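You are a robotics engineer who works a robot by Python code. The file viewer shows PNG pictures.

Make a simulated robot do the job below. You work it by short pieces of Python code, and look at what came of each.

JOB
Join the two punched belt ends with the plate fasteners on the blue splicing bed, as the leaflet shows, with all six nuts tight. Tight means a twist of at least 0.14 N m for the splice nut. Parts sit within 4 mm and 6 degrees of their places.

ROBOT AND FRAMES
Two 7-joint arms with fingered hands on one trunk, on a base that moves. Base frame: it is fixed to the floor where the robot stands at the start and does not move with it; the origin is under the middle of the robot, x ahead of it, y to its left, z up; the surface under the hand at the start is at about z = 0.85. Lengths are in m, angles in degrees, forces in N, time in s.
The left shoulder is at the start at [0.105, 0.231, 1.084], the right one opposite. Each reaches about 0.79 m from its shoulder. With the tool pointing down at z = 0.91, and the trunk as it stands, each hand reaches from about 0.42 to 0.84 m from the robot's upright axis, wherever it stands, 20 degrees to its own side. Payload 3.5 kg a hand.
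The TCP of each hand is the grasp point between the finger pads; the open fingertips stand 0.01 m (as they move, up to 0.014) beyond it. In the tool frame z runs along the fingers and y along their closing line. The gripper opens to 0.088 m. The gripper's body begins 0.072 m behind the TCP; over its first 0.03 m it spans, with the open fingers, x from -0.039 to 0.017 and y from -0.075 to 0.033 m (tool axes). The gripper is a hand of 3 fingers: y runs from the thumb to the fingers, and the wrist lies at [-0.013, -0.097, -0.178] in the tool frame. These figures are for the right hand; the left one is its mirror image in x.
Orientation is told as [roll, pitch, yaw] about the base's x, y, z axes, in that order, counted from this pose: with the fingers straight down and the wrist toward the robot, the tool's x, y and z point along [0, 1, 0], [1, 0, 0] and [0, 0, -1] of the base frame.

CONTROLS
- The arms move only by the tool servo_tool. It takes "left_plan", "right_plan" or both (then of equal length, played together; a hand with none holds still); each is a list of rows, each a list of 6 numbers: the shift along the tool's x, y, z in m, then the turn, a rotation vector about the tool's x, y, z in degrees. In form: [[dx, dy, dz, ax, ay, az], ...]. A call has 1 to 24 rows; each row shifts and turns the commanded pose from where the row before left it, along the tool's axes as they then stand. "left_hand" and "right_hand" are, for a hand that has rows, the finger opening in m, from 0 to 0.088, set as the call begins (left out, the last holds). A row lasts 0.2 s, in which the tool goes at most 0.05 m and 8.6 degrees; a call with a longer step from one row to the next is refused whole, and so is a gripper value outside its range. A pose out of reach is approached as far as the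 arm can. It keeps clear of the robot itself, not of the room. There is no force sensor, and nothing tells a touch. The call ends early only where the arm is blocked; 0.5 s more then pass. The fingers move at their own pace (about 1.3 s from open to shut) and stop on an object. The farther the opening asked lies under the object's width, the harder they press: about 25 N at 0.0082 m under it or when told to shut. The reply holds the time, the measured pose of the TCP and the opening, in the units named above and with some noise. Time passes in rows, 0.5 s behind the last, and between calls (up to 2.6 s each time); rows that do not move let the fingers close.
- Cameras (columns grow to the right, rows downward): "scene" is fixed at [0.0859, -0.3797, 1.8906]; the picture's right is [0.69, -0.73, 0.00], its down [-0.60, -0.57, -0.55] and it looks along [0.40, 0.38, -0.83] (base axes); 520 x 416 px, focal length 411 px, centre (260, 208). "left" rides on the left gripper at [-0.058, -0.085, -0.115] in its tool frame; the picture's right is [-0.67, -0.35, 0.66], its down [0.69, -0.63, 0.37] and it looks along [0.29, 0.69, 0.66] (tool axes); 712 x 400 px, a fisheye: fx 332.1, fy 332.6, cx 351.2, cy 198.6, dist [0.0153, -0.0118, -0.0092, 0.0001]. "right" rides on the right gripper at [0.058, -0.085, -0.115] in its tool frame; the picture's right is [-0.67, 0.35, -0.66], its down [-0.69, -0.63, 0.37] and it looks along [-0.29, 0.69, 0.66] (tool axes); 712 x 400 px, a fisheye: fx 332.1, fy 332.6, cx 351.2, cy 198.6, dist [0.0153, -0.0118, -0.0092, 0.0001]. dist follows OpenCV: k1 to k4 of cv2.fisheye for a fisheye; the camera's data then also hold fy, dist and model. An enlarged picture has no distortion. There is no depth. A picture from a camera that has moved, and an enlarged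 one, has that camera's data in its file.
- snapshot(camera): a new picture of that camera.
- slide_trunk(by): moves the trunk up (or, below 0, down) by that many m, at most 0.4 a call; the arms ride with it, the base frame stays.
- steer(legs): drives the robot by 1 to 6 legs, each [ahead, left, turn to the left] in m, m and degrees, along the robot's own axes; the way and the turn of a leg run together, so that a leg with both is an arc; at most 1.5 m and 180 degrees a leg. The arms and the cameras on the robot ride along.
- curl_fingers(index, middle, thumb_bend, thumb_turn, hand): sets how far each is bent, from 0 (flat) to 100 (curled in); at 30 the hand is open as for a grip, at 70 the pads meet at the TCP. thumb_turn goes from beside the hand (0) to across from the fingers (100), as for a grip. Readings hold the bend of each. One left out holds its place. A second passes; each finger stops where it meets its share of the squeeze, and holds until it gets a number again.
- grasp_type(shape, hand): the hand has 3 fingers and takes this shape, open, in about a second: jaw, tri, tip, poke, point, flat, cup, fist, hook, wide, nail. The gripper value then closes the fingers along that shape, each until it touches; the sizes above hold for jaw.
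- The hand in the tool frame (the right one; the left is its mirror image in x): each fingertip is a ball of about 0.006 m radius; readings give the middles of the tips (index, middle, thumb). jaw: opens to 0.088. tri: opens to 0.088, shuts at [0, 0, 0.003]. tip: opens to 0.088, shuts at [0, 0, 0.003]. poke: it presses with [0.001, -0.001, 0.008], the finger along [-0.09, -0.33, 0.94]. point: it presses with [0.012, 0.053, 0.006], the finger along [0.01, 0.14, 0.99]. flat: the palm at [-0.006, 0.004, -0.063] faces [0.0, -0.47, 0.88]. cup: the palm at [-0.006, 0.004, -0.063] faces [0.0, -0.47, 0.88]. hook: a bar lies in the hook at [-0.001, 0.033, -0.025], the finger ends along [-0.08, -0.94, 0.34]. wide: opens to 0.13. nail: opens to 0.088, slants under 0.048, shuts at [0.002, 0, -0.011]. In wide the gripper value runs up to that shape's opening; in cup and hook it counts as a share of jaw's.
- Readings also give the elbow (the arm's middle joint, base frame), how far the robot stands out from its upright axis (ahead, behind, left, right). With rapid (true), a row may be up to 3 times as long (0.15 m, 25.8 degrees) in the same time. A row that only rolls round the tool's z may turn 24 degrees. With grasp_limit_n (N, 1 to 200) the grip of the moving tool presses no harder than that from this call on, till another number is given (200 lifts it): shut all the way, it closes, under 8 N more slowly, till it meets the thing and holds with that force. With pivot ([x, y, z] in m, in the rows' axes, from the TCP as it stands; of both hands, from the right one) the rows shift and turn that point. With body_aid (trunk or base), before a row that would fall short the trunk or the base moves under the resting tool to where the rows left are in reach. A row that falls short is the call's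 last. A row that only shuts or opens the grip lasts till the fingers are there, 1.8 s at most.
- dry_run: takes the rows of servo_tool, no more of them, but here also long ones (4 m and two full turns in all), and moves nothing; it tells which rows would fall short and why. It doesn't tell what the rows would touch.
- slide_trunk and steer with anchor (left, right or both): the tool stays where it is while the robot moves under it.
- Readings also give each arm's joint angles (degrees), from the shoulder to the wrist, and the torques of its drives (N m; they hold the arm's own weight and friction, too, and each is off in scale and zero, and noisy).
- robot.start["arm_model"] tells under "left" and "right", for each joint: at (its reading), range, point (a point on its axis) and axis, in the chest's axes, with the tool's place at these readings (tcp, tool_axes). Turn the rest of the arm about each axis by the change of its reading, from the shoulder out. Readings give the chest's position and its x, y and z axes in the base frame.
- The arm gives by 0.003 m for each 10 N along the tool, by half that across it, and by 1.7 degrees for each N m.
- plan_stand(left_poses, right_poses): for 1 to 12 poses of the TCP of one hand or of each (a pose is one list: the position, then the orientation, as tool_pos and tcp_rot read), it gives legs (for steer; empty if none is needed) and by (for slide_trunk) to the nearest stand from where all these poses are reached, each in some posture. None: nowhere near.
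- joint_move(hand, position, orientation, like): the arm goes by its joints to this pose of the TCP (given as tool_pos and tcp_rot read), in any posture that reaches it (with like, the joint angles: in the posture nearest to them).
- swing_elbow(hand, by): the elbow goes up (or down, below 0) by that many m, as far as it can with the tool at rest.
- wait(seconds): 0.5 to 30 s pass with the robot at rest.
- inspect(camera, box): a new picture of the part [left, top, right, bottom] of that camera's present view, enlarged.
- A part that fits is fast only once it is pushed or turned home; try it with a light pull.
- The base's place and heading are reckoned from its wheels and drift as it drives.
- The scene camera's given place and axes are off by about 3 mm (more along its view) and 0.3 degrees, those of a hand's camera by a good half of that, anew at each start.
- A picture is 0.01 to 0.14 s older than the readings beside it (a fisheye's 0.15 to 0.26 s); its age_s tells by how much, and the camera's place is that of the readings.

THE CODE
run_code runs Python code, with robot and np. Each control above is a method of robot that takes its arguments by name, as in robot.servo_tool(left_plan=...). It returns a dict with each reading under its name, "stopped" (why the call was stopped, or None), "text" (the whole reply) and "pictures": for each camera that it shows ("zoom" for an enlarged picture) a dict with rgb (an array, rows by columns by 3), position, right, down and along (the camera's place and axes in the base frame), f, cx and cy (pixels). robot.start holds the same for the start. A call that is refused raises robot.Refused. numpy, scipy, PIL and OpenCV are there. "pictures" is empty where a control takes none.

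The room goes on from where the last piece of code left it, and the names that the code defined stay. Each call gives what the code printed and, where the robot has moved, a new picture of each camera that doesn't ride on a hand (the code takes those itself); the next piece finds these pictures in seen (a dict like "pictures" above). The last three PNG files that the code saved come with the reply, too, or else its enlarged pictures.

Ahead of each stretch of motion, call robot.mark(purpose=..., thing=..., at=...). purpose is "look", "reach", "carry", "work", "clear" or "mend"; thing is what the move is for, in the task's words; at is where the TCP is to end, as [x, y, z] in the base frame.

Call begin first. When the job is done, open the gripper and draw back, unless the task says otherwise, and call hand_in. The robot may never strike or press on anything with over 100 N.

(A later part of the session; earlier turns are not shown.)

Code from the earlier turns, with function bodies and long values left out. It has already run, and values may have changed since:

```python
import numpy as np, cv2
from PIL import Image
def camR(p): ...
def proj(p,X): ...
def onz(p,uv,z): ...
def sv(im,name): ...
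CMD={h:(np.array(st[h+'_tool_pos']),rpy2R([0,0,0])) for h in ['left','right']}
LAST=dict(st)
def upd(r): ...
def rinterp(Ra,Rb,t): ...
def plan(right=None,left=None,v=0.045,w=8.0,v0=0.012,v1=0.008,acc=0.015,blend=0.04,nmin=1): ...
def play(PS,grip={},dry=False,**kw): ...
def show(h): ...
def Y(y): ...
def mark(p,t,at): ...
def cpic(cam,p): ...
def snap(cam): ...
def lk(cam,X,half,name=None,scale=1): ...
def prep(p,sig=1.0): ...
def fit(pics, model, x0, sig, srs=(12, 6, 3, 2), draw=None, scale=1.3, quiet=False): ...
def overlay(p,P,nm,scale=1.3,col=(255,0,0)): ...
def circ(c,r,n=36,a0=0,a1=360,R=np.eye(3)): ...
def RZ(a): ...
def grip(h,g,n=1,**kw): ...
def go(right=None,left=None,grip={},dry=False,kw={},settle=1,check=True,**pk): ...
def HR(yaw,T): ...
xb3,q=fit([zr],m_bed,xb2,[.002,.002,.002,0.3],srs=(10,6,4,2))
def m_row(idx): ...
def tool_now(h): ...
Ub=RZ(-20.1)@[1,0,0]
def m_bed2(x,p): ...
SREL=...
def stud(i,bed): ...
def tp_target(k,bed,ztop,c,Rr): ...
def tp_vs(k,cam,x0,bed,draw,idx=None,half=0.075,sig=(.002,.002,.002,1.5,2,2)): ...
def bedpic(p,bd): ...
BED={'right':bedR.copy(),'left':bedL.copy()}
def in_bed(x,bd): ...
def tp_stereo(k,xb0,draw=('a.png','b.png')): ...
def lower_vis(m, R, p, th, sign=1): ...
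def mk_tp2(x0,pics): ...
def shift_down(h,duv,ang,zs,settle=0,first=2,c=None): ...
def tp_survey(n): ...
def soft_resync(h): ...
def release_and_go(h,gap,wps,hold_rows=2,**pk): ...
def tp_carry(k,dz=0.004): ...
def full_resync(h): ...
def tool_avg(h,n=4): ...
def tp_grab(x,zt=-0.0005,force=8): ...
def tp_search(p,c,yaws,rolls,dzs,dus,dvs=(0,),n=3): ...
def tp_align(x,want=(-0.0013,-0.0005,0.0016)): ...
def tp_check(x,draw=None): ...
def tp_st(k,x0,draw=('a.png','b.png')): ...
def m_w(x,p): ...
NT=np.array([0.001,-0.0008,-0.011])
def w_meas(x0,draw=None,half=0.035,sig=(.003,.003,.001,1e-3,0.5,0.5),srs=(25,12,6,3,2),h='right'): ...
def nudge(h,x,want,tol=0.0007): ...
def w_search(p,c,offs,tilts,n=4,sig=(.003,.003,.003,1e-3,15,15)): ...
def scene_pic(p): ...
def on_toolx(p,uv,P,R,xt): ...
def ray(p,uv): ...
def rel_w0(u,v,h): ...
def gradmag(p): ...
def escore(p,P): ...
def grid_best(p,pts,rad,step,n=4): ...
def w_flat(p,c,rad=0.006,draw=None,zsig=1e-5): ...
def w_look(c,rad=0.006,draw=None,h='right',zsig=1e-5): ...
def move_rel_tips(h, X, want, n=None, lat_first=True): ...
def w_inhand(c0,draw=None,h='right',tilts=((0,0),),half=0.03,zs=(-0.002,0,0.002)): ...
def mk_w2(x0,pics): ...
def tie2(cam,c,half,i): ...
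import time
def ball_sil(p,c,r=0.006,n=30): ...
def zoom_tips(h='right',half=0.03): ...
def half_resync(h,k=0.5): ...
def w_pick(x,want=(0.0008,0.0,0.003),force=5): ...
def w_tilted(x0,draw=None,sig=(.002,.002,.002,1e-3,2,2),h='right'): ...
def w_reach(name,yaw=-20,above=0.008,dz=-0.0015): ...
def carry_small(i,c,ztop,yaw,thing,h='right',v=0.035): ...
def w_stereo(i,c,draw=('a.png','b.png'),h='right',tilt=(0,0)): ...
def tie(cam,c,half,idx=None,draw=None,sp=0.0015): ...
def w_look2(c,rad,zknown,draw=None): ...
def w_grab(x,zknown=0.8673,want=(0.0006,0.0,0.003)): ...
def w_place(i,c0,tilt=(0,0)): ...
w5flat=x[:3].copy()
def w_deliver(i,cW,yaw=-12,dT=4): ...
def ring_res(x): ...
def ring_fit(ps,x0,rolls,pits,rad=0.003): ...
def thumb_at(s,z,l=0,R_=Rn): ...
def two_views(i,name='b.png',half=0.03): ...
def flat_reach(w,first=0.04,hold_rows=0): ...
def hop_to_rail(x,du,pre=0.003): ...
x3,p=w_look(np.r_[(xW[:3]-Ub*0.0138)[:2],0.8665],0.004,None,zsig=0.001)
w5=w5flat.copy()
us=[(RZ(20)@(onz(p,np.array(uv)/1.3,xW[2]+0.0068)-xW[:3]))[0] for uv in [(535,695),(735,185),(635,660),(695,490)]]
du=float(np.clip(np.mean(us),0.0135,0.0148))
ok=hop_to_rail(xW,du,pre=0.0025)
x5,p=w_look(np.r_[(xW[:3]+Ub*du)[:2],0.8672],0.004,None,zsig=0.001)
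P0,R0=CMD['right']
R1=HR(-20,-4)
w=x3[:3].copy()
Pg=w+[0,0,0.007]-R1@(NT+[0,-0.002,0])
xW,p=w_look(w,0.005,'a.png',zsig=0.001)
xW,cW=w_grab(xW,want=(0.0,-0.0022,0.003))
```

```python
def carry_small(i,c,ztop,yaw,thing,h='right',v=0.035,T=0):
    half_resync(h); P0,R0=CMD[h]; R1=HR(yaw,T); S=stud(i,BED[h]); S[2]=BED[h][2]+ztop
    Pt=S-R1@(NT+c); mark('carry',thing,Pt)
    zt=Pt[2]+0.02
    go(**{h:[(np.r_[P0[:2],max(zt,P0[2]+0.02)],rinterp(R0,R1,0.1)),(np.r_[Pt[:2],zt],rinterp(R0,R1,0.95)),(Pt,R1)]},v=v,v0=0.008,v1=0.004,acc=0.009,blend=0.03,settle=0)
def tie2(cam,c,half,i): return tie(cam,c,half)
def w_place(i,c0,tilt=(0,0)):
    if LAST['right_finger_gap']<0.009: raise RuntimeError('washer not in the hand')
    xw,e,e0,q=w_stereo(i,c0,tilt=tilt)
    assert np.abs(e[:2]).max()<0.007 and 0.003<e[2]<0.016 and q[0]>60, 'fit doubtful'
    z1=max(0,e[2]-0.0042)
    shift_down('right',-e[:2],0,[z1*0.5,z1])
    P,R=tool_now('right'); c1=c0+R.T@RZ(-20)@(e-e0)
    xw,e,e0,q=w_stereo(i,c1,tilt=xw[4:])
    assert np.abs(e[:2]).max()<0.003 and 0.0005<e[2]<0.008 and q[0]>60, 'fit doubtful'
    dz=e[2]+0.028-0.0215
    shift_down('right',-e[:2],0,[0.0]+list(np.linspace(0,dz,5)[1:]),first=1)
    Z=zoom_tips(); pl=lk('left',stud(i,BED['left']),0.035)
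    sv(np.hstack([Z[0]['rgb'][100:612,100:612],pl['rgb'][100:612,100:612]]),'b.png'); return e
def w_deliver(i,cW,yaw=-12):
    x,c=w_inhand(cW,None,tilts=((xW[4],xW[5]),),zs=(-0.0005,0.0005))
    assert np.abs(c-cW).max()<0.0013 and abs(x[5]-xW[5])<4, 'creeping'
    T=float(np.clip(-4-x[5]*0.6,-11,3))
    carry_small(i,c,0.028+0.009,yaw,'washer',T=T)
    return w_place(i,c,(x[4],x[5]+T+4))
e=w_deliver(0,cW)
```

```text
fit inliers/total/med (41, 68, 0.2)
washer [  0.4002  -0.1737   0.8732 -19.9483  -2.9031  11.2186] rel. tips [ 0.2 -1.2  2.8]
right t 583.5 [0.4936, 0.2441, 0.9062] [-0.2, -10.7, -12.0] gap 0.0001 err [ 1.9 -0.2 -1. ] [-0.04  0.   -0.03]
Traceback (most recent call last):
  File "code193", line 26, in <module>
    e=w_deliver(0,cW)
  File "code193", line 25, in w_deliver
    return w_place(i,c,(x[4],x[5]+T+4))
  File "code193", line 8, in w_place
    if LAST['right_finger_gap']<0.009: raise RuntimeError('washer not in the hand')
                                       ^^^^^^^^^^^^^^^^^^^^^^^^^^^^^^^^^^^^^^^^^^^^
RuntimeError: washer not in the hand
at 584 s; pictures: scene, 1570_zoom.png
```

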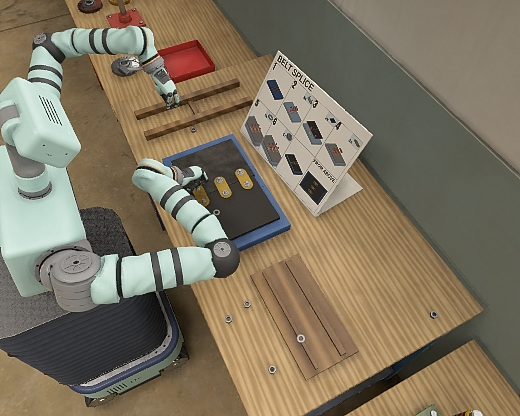

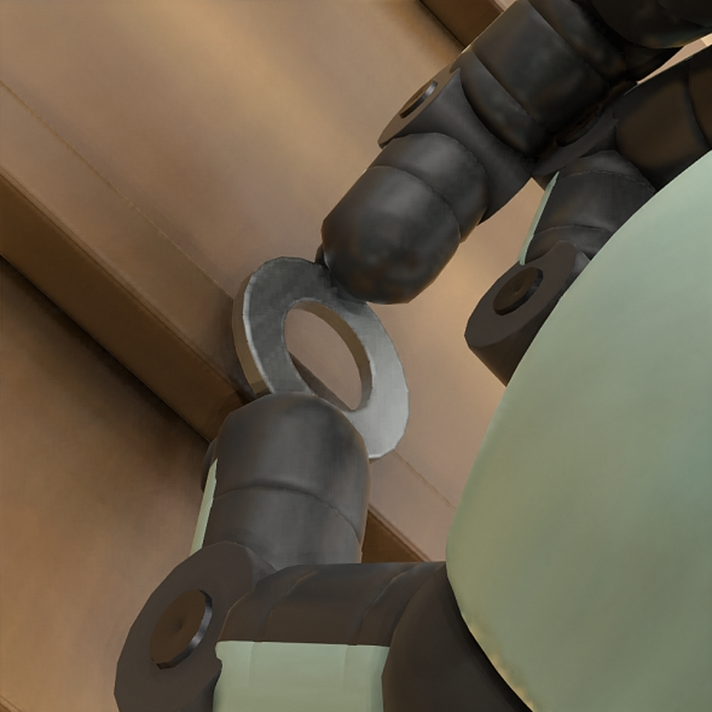

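```python
s=snap('scene'); X=onz(cpic('scene',s),(217,212),0.894); ps_=lk('scene',X,0.05); x=w_flat(ps_,X,0.004,'c.png')
wb=RZ(-xb3[3])@(x[:3]-xb3[:3]); print(wb*1000)
pl=lk('left',BED['left'][:3]+RZ(-20)@wb*[1,1,1],0.08,'b.png')
```

```text
fit inliers/total/med (5, 68, 0.27)
[-47.5115 -75.6815  13.6764]
at 587 s; pictures: c.png, b.png
```

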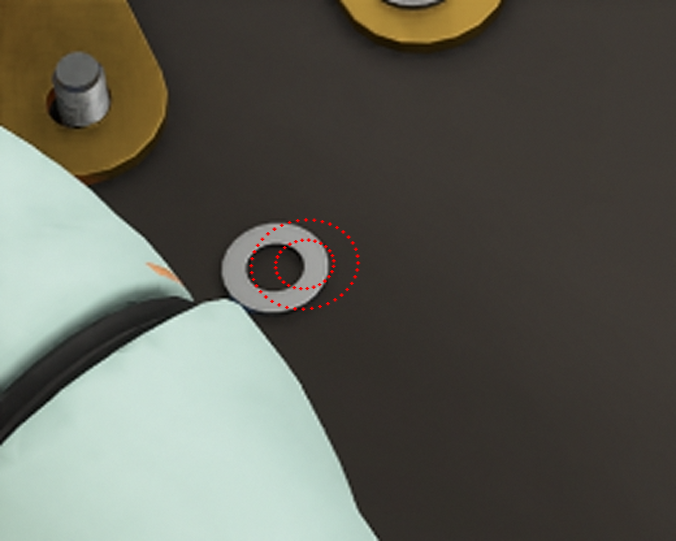

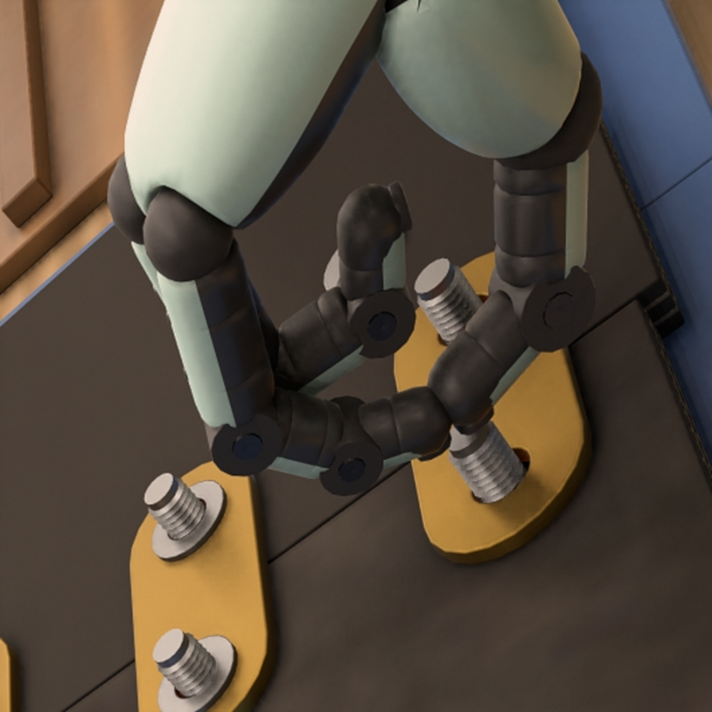

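```python
X=onz(ps_,(276/1.3,267/1.3),0.894); x=w_flat(ps_,X,0.001,None); wb=RZ(-xb3[3])@(x[:3]-xb3[:3]); print(wb*1000)
half_resync('right'); P0,R0=CMD['right']; R1=Y(-20); bd=BED['right']
w=bd[:3]+RZ(-20)@wb; w[2]=bd[2]+0.0137
Pg=w+[0,0,0.0095]-R1@NT
mark('mend','washer',Pg)
PS=plan([(P0+[0,0,0.008],R0),(np.r_[Pg[:2],P0[2]+0.006],R1),(Pg,R1)],v=0.025,v0=0.006,v1=0.003,acc=0.008,blend=0.01)
assert 'short' not in play(PS,dry=True)['text']
play(PS,{'right':0.032},grasp_limit_n=5); show('right')
xW,p=w_look(w,0.005,'a.png',zsig=0.001)
def fast_tie(p,cam,idx=range(6)):
    bed=BED[cam].copy(); bed[3]=-20.0; m=m_row(list(idx)); pts=m(bed,p)[0][::2]
    g=np.arange(-0.003,0.0031,0.0004); D=np.array([[a,b,0] for a in g for b in g]); d=D[np.argmax(escore(p,pts[None]+D[:,None]))]
    x,q=fit([p],m,bed+np.r_[d,0],[.003,.003,.001,0.05],srs=(4,2),quiet=True); return x,q
def gradmag(p):
    if '_g' not in p:
        im=prep(p).astype(np.float32); gx=cv2.Sobel(im,cv2.CV_32F,1,0,ksize=1)/2; gy=cv2.Sobel(im,cv2.CV_32F,0,1,ksize=1)/2
        p['_g']=cv2.GaussianBlur(np.minimum(np.sqrt((gx*gx+gy*gy).sum(2)),12),(0,0),1.5)
    return p['_g']
def prep(p,sig=1.0):
    if '_s' not in p: p['_s']=cv2.GaussianBlur(p['rgb'].astype(np.float32),(0,0),sig)
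    return p['_s']
for cam in ('right','left'):
    p_=lk(cam,BED[cam][:3]+RZ(-20)@(SREL[3]*[0.7,0.2,1]),0.07); t=time.time(); x,q=fast_tie(p_,cam); print(cam,x,q,time.time()-t); overlay(p_,m_row(range(6))(x,p_)[0],'b.png' if cam=='right' else 'c.png')
```

```text
fit inliers/total/med (53, 68, 0.14)
[-52.7414 -73.8644  13.6763]
8 rows: ['every row is in reach']
right t 590.7 [0.4706, 0.1471, 0.8906] [-0.4, 0.0, -20.1] gap 0.0316 err [ 0.3  0.4 -1.1] [-0.29  0.   -0.03]
fit inliers/total/med (48, 68, 0.16)
washer [0.4726 0.1488 0.8924] rel. tips [-0.5  1.   9.4]
right [  0.547    0.2004   0.8796 -20.0125] (107, 144, 0.35) 0.18494057655334473
left [  0.5462   0.1975   0.8793 -20.3225] (73, 144, 0.27) 0.14295196533203125
at 593 s; pictures: scene, a.png, b.png, c.png
```

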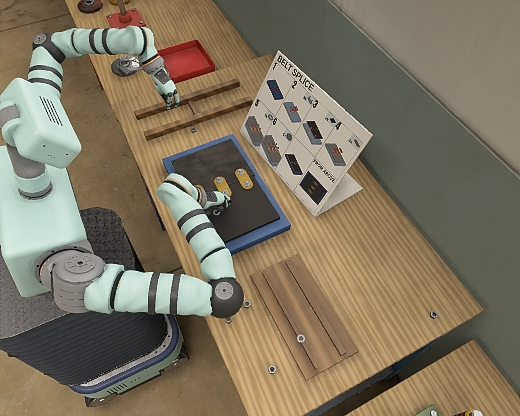

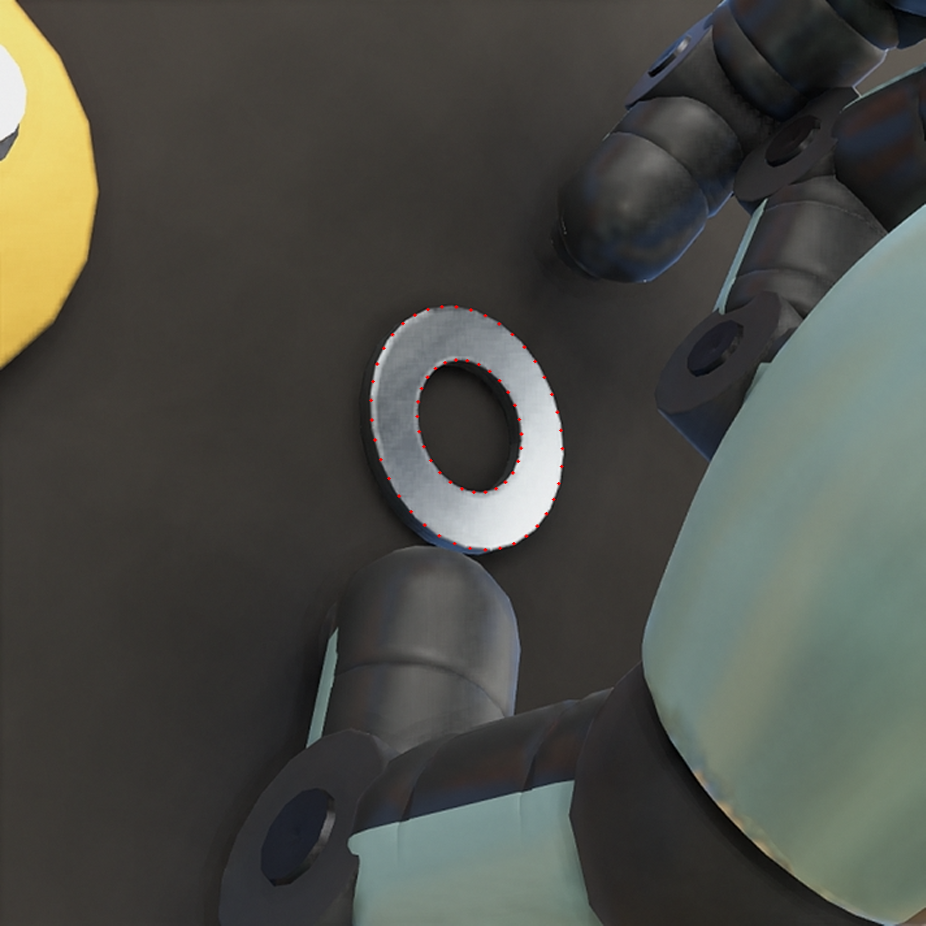

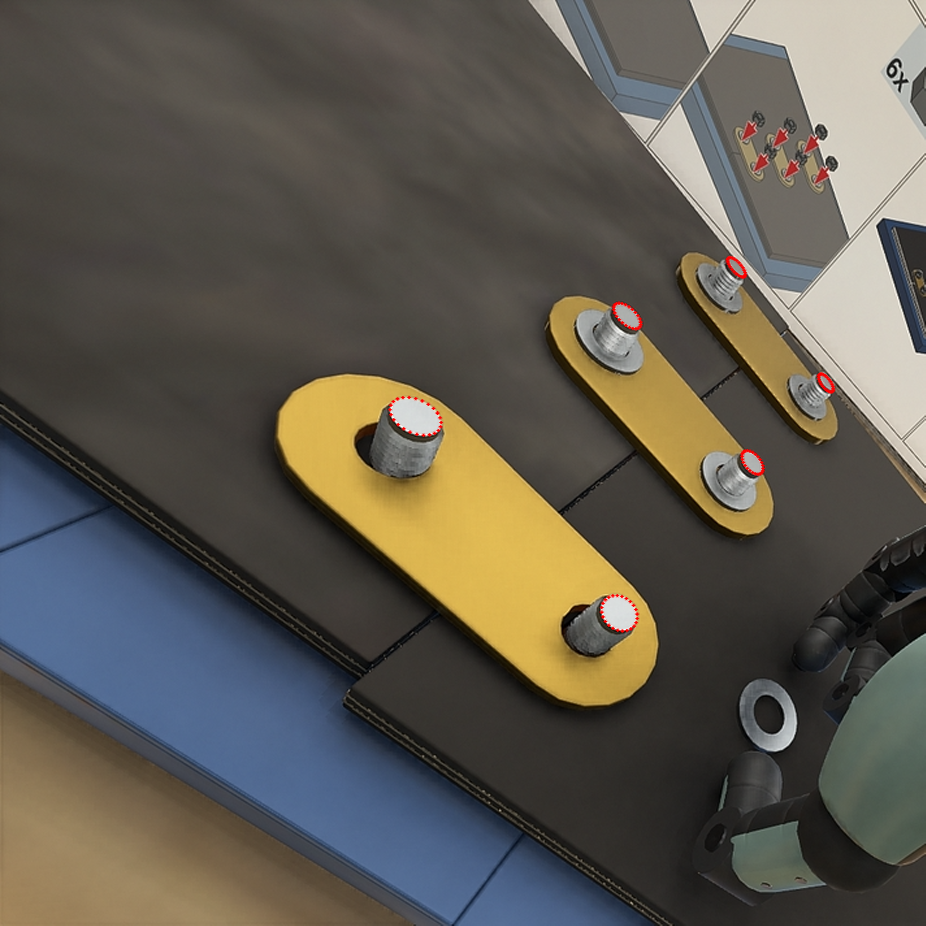

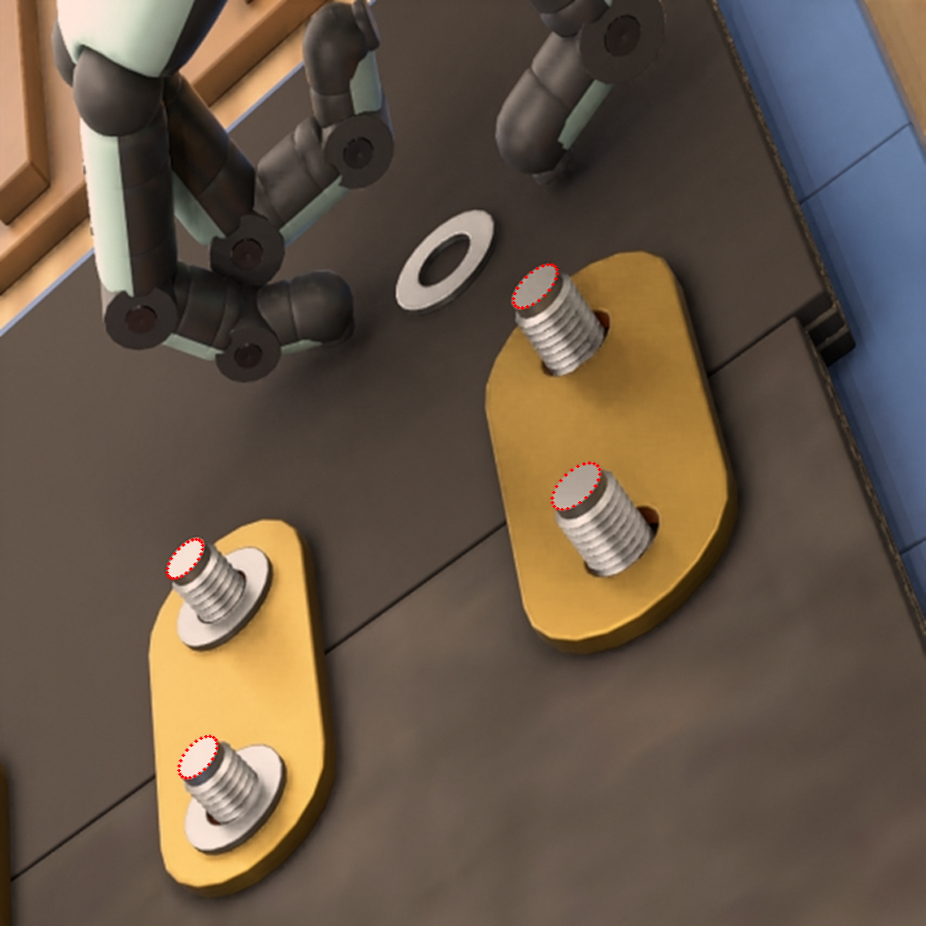

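```python
import inspect as _insp
pr=snap('right'); pl=snap('left'); ps_=robot.snapshot(camera='scene')['pictures']['scene']
sv(np.vstack([pr['rgb'],pl['rgb']]),'a.png')
Z=zoom_tips(); sv(Z[0]['rgb'],'b.png')
sv(ps_['rgb'],'c.png')
print({k:v for k,v in LAST.items() if k!='text'})
```

```text
{'stopped': None, 'clock': 590.7, 'left_tool_pos': [0.6006, 0.4787, 1.002], 'left_tcp_rot': [-0.4, 0.6, -85.6], 'left_finger_gap': 0.0001, 'left_shape': 'jaw', 'left_bend': [72.0, 71.0, 73.0, 100.0], 'left_fingertips': [[-0.0052, -0.0029, 0.0016], [0.0096, 0.0, 0.0032], [0.0012, 0.0, -0.0007]], 'left_joint angles': [72.4, 95.5, -41.8, 111.9, 144.1, -78.4, -6.6], 'left_joint torques': [10.3, 6.15, 9.01, -1.88, 0.07, 0.35, 0.05], 'left_elbow': [0.4366, 0.7996, 1.1318], 'right_tool_pos': [0.4706, 0.1471, 0.8906], 'right_tcp_rot': [-0.4, 0.0, -20.1], 'right_finger_gap': 0.0316, 'right_shape': 'nail', 'right_bend': [65.0, 93.0, 46.0, 100.0], 'right_fingertips': [[0.001, 0.0223, -0.0099], [-0.0078, -0.0035, -0.0402], [0.0005, -0.0224, -0.0112]], 'right_joint angles': [82.0, 50.9, -60.2, 131.1, 91.8, -124.1, 132.6], 'right_joint torques': [11.64, 3.42, 4.87, 0.86, -0.32, -0.27, 0.07], 'right_elbow': [0.2701, -0.0954, 1.0346], 'trunk travel left (down, up)': [-0.154, 0.3], 'robot x, y, heading': [0.0652, 0.3875, -20.6], 'stands out': [0.52, 0.255, 0.586, 0.444], 'chest position': [0.1069, 0.3743, 1.0711], 'chest axes': [[0.9094, -0.3401, -0.2394], [0.3501, 0.9367, -0.0009], [0.2245, -0.083, 0.9709]], 'pictures': {'scene': {'position': array([ 0.0859, -0.3797,  1.8906]), 'right': array([ 0.6878, -0.7259,  0.    ]), 'down': array([-0.6039, -0.5722, -0.5548]), 'along': array([ 0.4028,  0.3816, -0.832 ]), 'f': 410.9, 'cx': 260.0, 'cy': 208.0, 'age_s': 0.038, 'rgb': array([[[123, 102,  73],
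        [121, 101,  71],
        [122, 103,  73],
        ...,
        [131, 121, 105],
        [129, 120, 103],
        [130, 121, 104]],

       [[128, 107,  78],
        [123, 103,  74],
        [122, 102,  73],
        ...,
        [130, 121, 105],
        [130, 120, 104],
        [130, 120, 104]],

       [[125, 105,  76],
        [127, 106,  77],
        [123, 103,  74],
        ...,
        [131, 122, 106],
        [131, 122, 106],
        [130, 120, 105]],

       ...,

       [[169, 145, 109],
        [165, 141, 104],
        [164, 139, 102],
        ...,
        [137, 110,  76],
        [128, 101,  68],
        [134, 108,  75]],

       [[166, 143, 106],
        [162, 137, 100],
        [162, 137,  99],
        ...,
        [142, 114,  80],
        [132, 105,  72],
        [129, 103,  70]],

       [[161, 137, 100],
        [159, 135,  97],
        [161, 137,  99],
        ...,
        [151, 124,  88],
        [140, 113,  79],
        [131, 103,  71]]], shape=(416, 520, 3), dtype=uint8)}, 'right': {'position': array([ 0.3889, -0.1561,  1.2723]), 'right': array([ 0.3503, -0.6699,  0.6545]), 'down': array([-0.6307, -0.6854, -0.3639]), 'along': array([ 0.6924, -0.2853, -0.6627]), 'f': 332.1, 'cx': 351.2, 'cy': 198.6, 'fy': 332.6, 'dist': array([ 0.0153, -0.0118, -0.0092,  0.0001]), 'model': 'fisheye', 'age_s': 0.162, 'rgb': array([[[0, 0, 0],
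        [0, 0, 0],
        [0, 0, 0],
        ...,
        [1, 1, 1],
        [1, 1, 1],
        [1, 1, 0]],

       [[0, 1, 0],
        [0, 0, 0],
        [0, 0, 0],
        ...,
        [0, 0, 0],
        [1, 0, 1],
        [1, 0, 0]],

       [[1, 2, 0],
        [1, 2, 1],
        [0, 0, 0],
        ...,
        [0, 0, 1],
        [0, 0, 0],
        [1, 0, 1]],

       ...,

       [[0, 0, 0],
        [1, 1, 1],
        [1, 0, 1],
        ...,
        [2, 1, 2],
        [1, 0, 1],
        [2, 1, 2]],

       [[0, 2, 1],
        [0, 0, 0],
        [1, 0, 0],
        ...,
        [0, 0, 0],
        [0, 0, 1],
        [0, 0, 1]],

       [[0, 1, 0],
        [0, 1, 0],
        [0, 0, 0],
        ...,
        [0, 1, 0],
        [0, 0, 0],
        [0, 0, 1]]], shape=(400, 712, 3), dtype=uint8)}, 'left': {'position': array([0.4461, 0.0617, 1.2816]), 'right': array([-0.3492, -0.6699, -0.6553]), 'down': array([-0.63  ,  0.6855, -0.365 ]), 'along': array([ 0.6937,  0.2853, -0.6613]), 'f': 332.1, 'cx': 351.2, 'cy': 198.6, 'fy': 332.6, 'dist': array([ 0.0153, -0.0118, -0.0092,  0.0001]), 'model': 'fisheye', 'age_s': 0.182, 'rgb': array([[[2, 2, 2],
        [3, 2, 2],
        [2, 1, 1],
        ...,
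        [0, 0, 0],
        [0, 0, 0],
        [0, 1, 0]],

       [[1, 2, 1],
        [1, 1, 1],
        [0, 0, 0],
        ...,
        [0, 1, 1],
        [0, 0, 0],
        [0, 0, 0]],

       [[1, 2, 1],
        [0, 1, 1],
        [0, 0, 1],
        ...,
        [0, 0, 0],
        [0, 0, 0],
        [0, 0, 0]],

       ...,

       [[1, 0, 0],
        [0, 0, 0],
        [0, 0, 0],
        ...,
        [1, 1, 1],
        [0, 1, 1],
        [0, 0, 0]],

       [[1, 1, 0],
        [1, 1, 0],
        [1, 1, 0],
        ...,
        [0, 0, 0],
        [0, 0, 1],
        [0, 1, 0]],

       [[0, 1, 0],
        [0, 0, 0],
        [2, 2, 1],
        ...,
        [0, 0, 0],
        [0, 0, 0],
        [2, 2, 1]]], shape=(400, 712, 3), dtype=uint8)}}, 'arm_model': {'left': {'at': [124.64, 62.25, -63.09, 98.09, 127.38, -120.26, 104.64], 'range': [[-66.0, 170.0], [-23.0, 147.0], [-147.0, 147.0], [2.0, 144.0], [-164.0, 164.0], [-164.0, 164.0], [-172.0, 172.0]], 'point': [[0.0356, 0.1734, 0.0004], [0.0519, 0.2316, 0.0303], [0.1042, 0.282, 0.084], [0.2337, 0.3759, 0.2242], [0.2674, 0.3073, 0.2822], [0.3016, 0.1347, 0.3648], [0.3446, 0.1347, 0.3305]], 'axis': [[0.0011, -0.9555, -0.2952], [-0.5715, -0.2428, 0.7838], [-0.5789, -0.5577, -0.5948], [0.7729, -0.1428, -0.6183], [-0.1759, 0.888, -0.4249], [-0.9138, 0.2184, -0.3424], [-0.7812, 0.0001, 0.6242]], 'slides': [False, False, False, False, False, False, False], 'tcp': [0.4396, 0.122, 0.2166], 'tool_axes': [[-0.0002, 1.0, -0.0005], [0.9687, 0.0004, 0.2483], [0.2483, -0.0004, -0.9687]]}, 'right': {'at': [114.03, 80.54, -49.68, 113.6, 135.7, -125.06, 104.26], 'range': [[-66.0, 170.0], [-23.0, 147.0], [-147.0, 147.0], [2.0, 144.0], [-164.0, 164.0], [-164.0, 164.0], [-172.0, 172.0]], 'point': [[0.0356, -0.1726, 0.0005], [0.0537, -0.2317,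 0.0274], [0.0905, -0.3039, 0.0672], [0.1868, -0.4557, 0.1811], [0.2166, -0.3919, 0.2462], [0.2483, -0.2257, 0.342], [0.2913, -0.2257, 0.3076]], 'axis': [[-0.0013, -0.9552, 0.2959], [0.4106, -0.2703, -0.8709], [0.4079, -0.7997, 0.4405], [-0.8407, -0.1408, 0.5228], [0.1631, 0.8549, 0.4924], [0.9149, 0.2129, 0.3431], [0.781, -0.0005, -0.6245]], 'slides': [False, False, False, False, False, False, False], 'tcp': [0.3863, -0.2131, 0.1937], 'tool_axes': [[0.0005, 1.0, -0.0002], [0.9688, -0.0004, 0.248], [0.2479, -0.0003, -0.9688]]}}, "left joints allow a turn about the tool's z of": [30.0, -120.0], "right joints allow a turn about the tool's z of": [30.0, -150.0], 'right hand out of reach, approached as far as the arm can': "row 15 (row 15: the arm would meet the robot's body; short by 0.018 m and 0.0 degrees)"}
at 595 s; pictures: a.png, b.png, c.png
```

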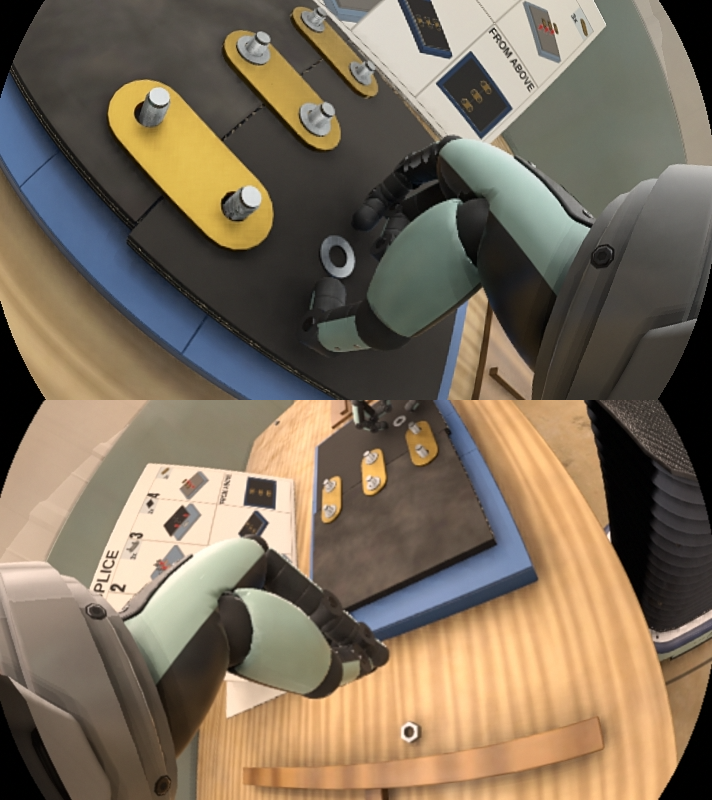

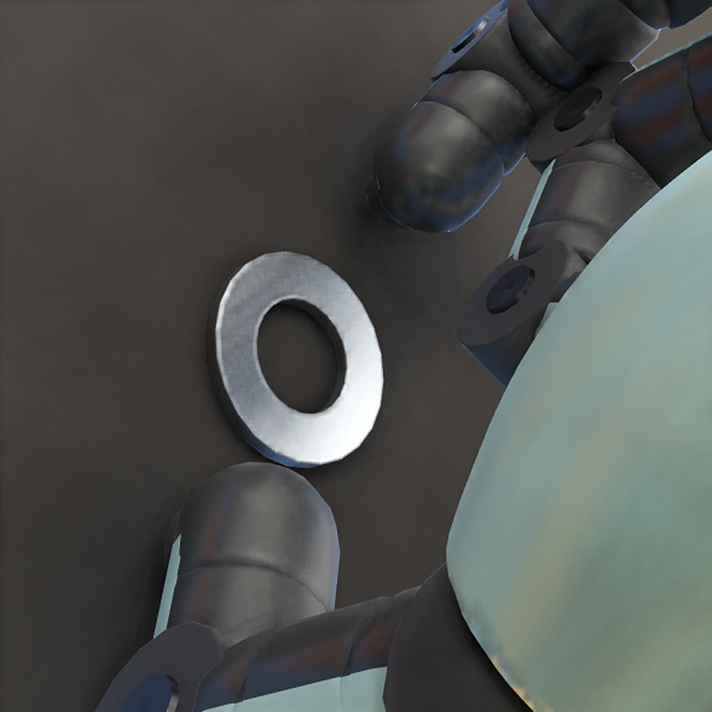

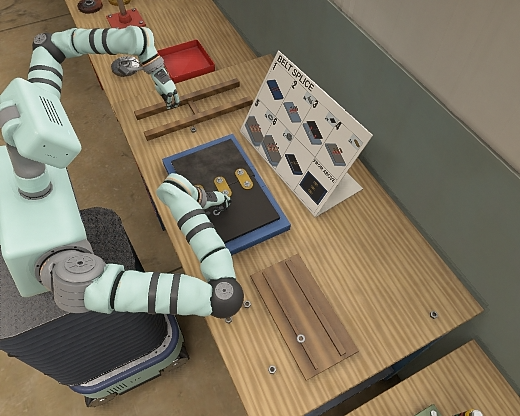

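```python
import time
def pics2(i):
    return [lk('right',BED['right'][:3]+RZ(-20)@(SREL[i]*[0.45,0.4,1]),0.075), lk('left',BED['left'][:3]+RZ(-20)@(SREL[i]*[0.6,0.5,1]),0.07)]
def fast_stereo(ps,Xb,rad=0.0024,tilt=(0,0),idx=range(6)):
    # Xb: guess in the bed frame, or a function of the right tie
    t0=time.time(); ties=[fast_tie(p,c,idx) for p,c in zip(ps,('right','left'))]
    qs=[bedpic(p,t[0]) for p,t in zip(ps,ties)]
    X=Xb(ties[0][0]) if callable(Xb) else Xb
    x0=np.r_[X,0,tilt]; m=mk_w2(x0,qs)
    g=np.arange(-rad,rad+1e-9,0.0006); D=np.array([[a,b,z] for a in g for b in g for z in g])
    s=sum(escore(p,m(x0,p)[0][::2][None]+D[:,None]) for p in qs)
    x,q=fit(qs,m,x0+np.r_[D[np.argmax(s)],0,0,0],[.002,.002,.002,1e-3,4,4],srs=(5,2),quiet=True)
    return x,q,ties,qs,m,x0,time.time()-t0
def draw2(qs,m,x,i,name,w=130):
    ims=[]
    for p in qs:
        uv=proj(p,x[:3]); q_=dict(p); a,b=int(np.clip(uv[0]-w,0,p['rgb'].shape[1]-2*w)),int(np.clip(uv[1]-w,0,p['rgb'].shape[0]-2*w)); q_['rgb']=p['rgb'][b:b+2*w,a:a+2*w]; q_['cx']=p['cx']-a; q_['cy']=p['cy']-b
        overlay(q_,np.vstack([m(x,p)[0],circ(SREL[i],0.0039,24)[0]]),'/tmp/_t.png',2); ims.append(np.array(Image.open('/tmp/_t.png').convert('RGB')))
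    import os; os.remove('/tmp/_t.png'); sv(np.hstack(ims),name)
ps=pics2(3)
o=fast_stereo(ps,lambda bd: RZ(-20)@np.zeros(3)+RZ(20)@(xW[:3]-bd[:3]))
print(o[0],o[1],o[2],o[6]); draw2(o[3],o[4],o[0],3,'a.png')
sv(np.hstack([cv2.resize(p['rgb'],(600,int(600*p['rgb'].shape[0]/p['rgb'].shape[1])))[:420] for p in ps]),'b.png'); print([p['rgb'].shape for p in ps])
```

```text
[-0.0523 -0.0737  0.0142  0.     -0.1343  0.0581] (112, 164, 0.32) [(array([  0.547 ,   0.2004,   0.8795, -20.0298]), (97, 144, 0.33)), (array([  0.5463,   0.1978,   0.8795, -20.288 ]), (69, 144, 0.25))] 0.34768056869506836
[(712, 712, 3), (712, 712, 3)]
at 598 s; pictures: a.png, b.png
```

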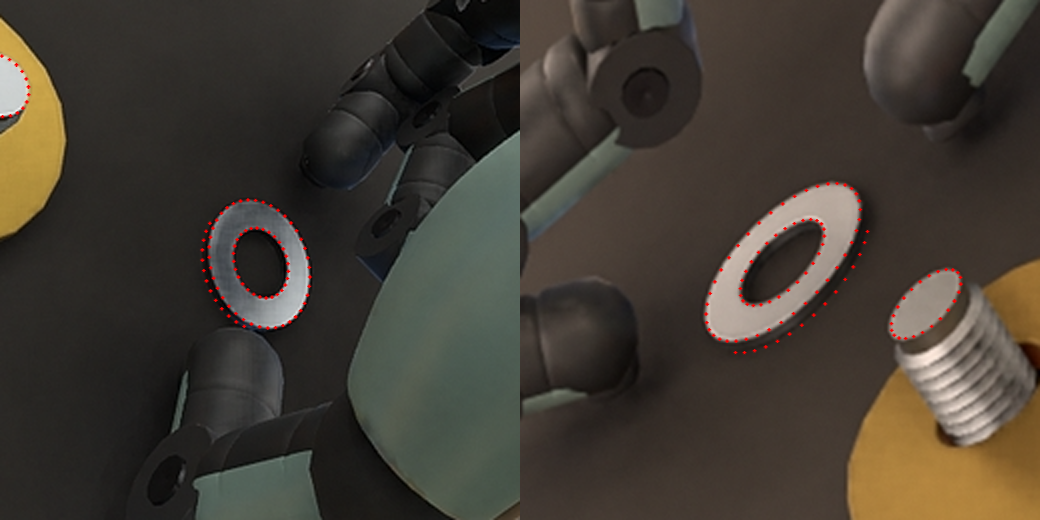

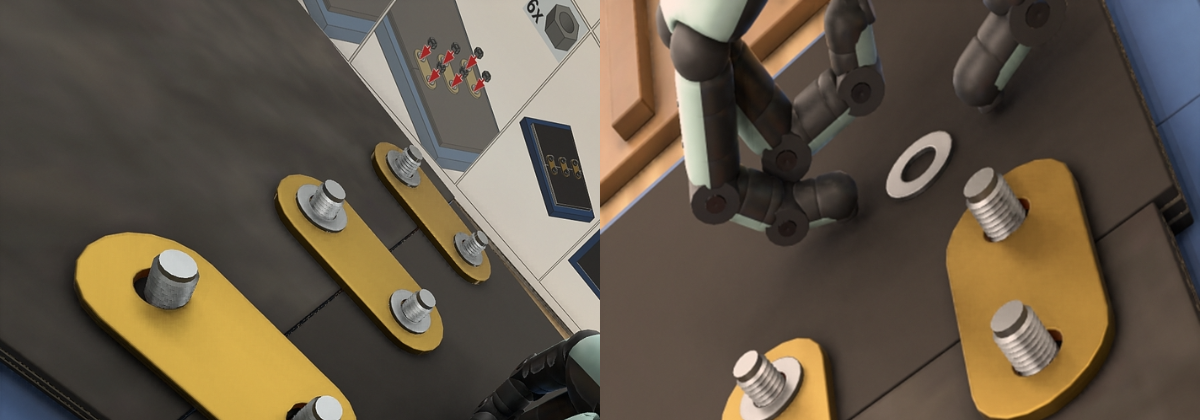

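```python
def tcp_b(ps,o):
    raw=ps[0]['raw']; R=camR(raw)  # zoom camera, same place as the hand camera
    P,Rt=tool_now('right'); return RZ(20)@(P-o[2][0][0][:3]),RZ(20)@Rt
i=3
tb0,Rb0=tcp_b(ps,o); C0,R0=CMD['right']; xb=o[0][:3].copy(); xb[2]=0.0139
pre=0.0027
d=RZ(-20)@(xb-(tb0+Rb0@(NT+np.array((0.0002,-0.001,0.0052+0.0012-pre-0.0008)))))
print('d',d*1000, 'rel now',(Rb0.T@(xb-tb0)-NT)*1000)
P,R=tool_now('right'); print('old way',(xW[:3]-(P+R@(NT+np.array((0.0002,-0.001,0.0052-pre)))))*1000)
```

```text
d [ 1.7701 -0.9915 -5.5783] rel now [-0.0996  0.9907  8.484 ]
old way [ 1.6877 -1.247  -6.9787]
at 600 s; pictures: none, as the robot has not moved
```

```python
d=np.array([0.0017,-0.0011,-0.0061]); LOG=[]
def flat_to_stud(i,d,xb,tb0,C0,R0,Rb0):
    mark('reach','washer',C0+d)
    play({'right':[(C0+d*[1,1,0.3],R0),(C0+d*[1,1,0.7],R0),(C0+d,R0)]}); show('right')
    P0=CMD['right'][0]
    grip('right',0.0,n=2,grasp_limit_n=5)
    for k in range(4):
        if LAST['right_finger_gap']<0.0182: break
        upd(robot.servo_tool(right_plan=[[0]*6])); show('right')
    ps=pics2(i); o=fast_stereo(ps,xb); LOG.append((ps,o)); tb,Rb=tcp_b(ps,o)
    c=Rb.T@(o[0][:3]-tb); print('closed',o[0],o[1],'rel',((c-NT)*1000).round(1))
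    if not 0.012<LAST['right_finger_gap']<0.0182: return 'no grip'
    tt=SREL[i]+[0,0,0.0040]-Rb0@c; Pt=C0+RZ(-20)@(tt-tb0); D=Pt-P0; mark('carry','washer',Pt-[0,0,0.010])
    zt=D[2]+0.002
    seq=[(0,0.0065),(0.0,0.0145),(0.08,zt-0.001),(0.5,zt+0.001),(0.92,zt),(1,D[2])]
    play({'right':[(P0+np.r_[D[:2]*a,z],R0) for a,z in seq]}); show('right')
    ps=pics2(i); P,Rt=tool_now('right'); o=fast_stereo(ps,lambda bd: RZ(20)@(P+Rt@c-bd[:3])); LOG.append((ps,o))
    e=o[0][:3]-SREL[i]; print('over stud',(e*1000).round(1),o[0][4:].round(1),o[1],'hand alone',((o[5][:3]-SREL[i])*1000).round(1))
    if LAST['right_finger_gap']<0.0115: return 'lost'
    if not(np.abs(e[:2]).max()<0.0035 and 0.0005<e[2]<0.008 and o[1][0]>55): return 'doubtful'
    dz=e[2]+0.028-0.0215
    shift_down('right',-e[:2],0,[0.0003]+list(np.linspace(0,dz,4)[1:]),first=1)
    return 'in'
res=flat_to_stud(3,d,xb,tb0,C0,R0,Rb0); print(res)
two_views(3,'c.png')
for (ps_,o_),nm in zip(LOG,('a.png','b.png')): draw2(o_[3],o_[4],o_[0],3,nm)
```

```text
right t 600.3 [0.4724, 0.1475, 0.8873] [-0.3, -0.3, -20.2] gap 0.0321 err [ 0.1 -0.6  1.5] [-0.23 -0.23 -0.09]
right t 601.2 [0.4725, 0.1458, 0.8869] [-0.2, -0.4, -20.2] gap 0.023 err [ 0.5 -1.2  1.4] [-0.24 -0.31 -0.12]
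[71.0, 93.0, 50.0, 100.0] [[0.003, 0.0155, -0.0108], [-0.0078, -0.0035, -0.0402], [0.001, -0.0169, -0.0125]]
right t 602.0 [0.4716, 0.1464, 0.8865] [-0.3, -0.3, -20.3] gap 0.0163 err [ 1.  -1.3  2.3] [-0.16 -0.28 -0.12]
closed [-0.0508 -0.0734  0.0142  0.     -0.0521  0.6449] (92, 164, 0.25) rel [1.3 0.  4.4]
right t 604.3 [0.4698, 0.1971, 0.9042] [-0.4, -0.1, -20.1] gap 0.0147 err [-0.2 -0.8 -1. ] [-0.21 -0.01 -0.07]
over stud [-1.2 -1.   3.6] [0.8 1.7] (75, 164, 0.36) hand alone [ 0.2 -1.1  3.4]
right t 605.8 [0.4709, 0.1999, 0.8957] [-0.4, 0.0, -20.1] gap 0.0144 err [-0.4  1.5 -1.6] [-0.2   0.06 -0.06]
in
at 606 s; pictures: scene, c.png, a.png, b.png
```

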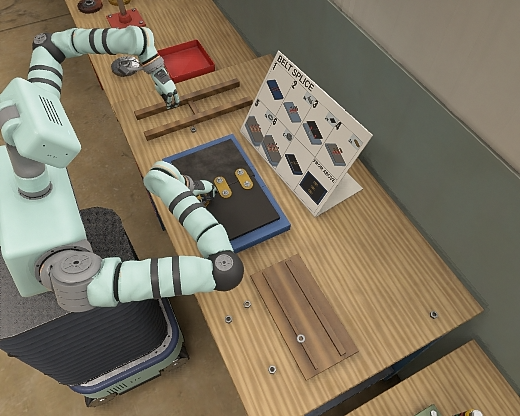

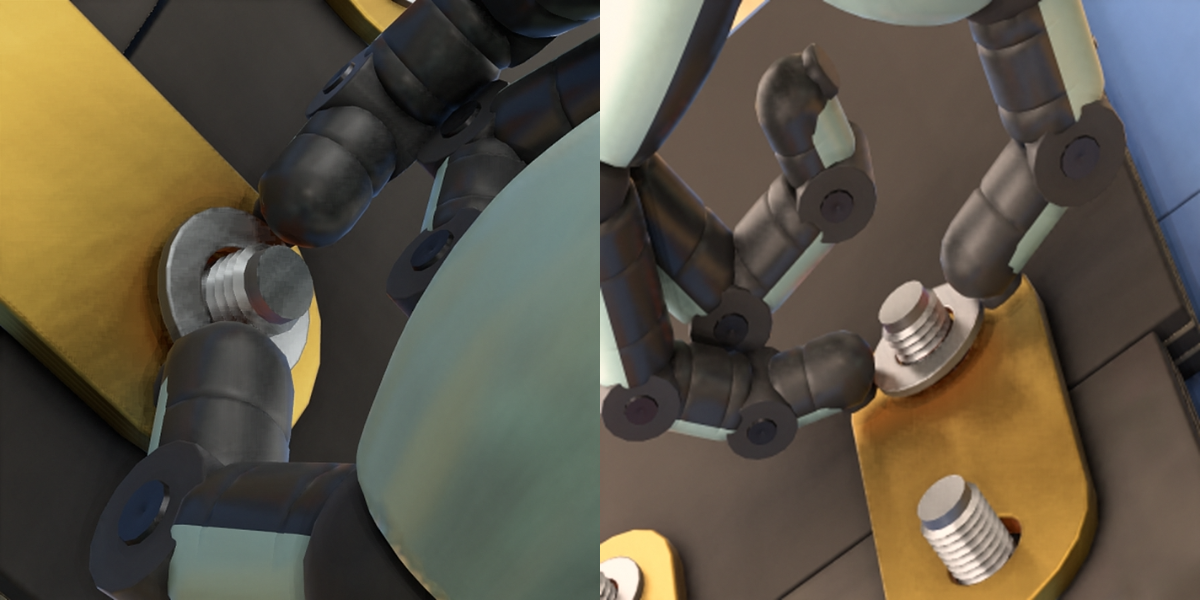

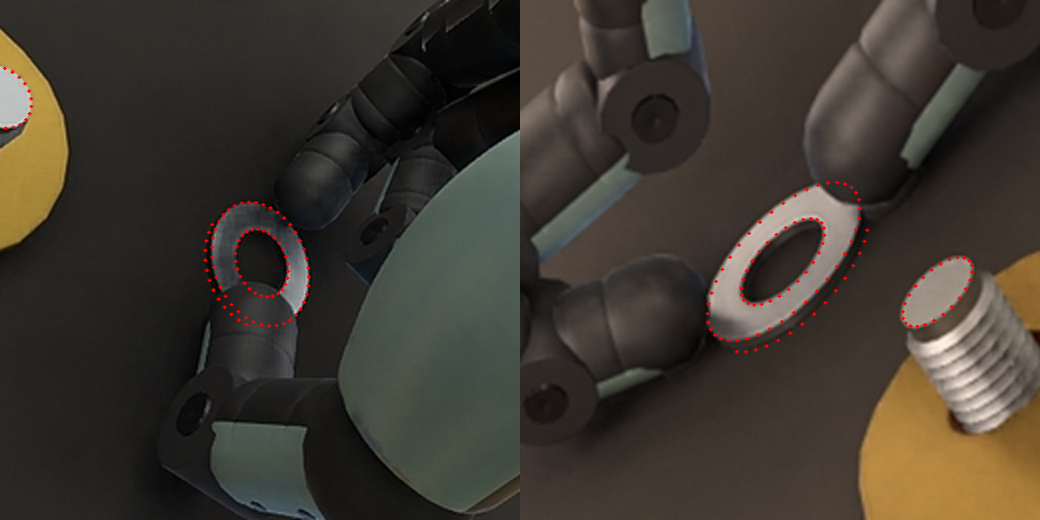

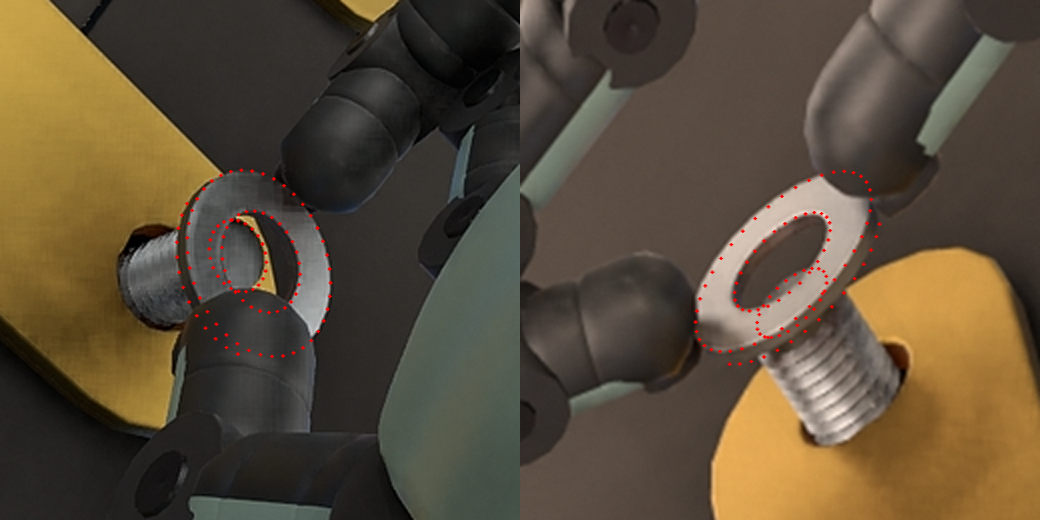

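```python
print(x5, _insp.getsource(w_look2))
half_resync('right'); P0,R0=CMD['right']; R1=Y(-20); w=np.array(x5[:3]); Pg=w+[0,0,0.008]-R1@NT
mark('reach','washer',Pg)
release_and_go('right',0.032,[(P0+[0,0,0.04],R1),(Pg+[0,0,0.06],R1),(Pg,R1)],hold_rows=3,v=0.045,v0=0.01,v1=0.003,acc=0.011,blend=0.03)
x,p=w_look(w,0.005,'a.png',zsig=0.001)
sv(lk('left',stud(4,BED['left']),0.09)['rgb'],'b.png')
```

```text
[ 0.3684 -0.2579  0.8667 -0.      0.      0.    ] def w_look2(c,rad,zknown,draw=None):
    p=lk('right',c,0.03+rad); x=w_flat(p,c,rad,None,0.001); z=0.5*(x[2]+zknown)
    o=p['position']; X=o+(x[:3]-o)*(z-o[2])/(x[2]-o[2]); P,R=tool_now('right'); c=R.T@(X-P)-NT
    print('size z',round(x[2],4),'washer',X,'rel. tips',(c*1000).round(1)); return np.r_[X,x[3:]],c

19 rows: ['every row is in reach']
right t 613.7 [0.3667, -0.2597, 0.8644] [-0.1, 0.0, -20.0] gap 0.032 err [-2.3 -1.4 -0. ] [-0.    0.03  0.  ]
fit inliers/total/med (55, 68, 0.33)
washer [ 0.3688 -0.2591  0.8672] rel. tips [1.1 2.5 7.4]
at 615 s; pictures: scene, a.png, b.png
```

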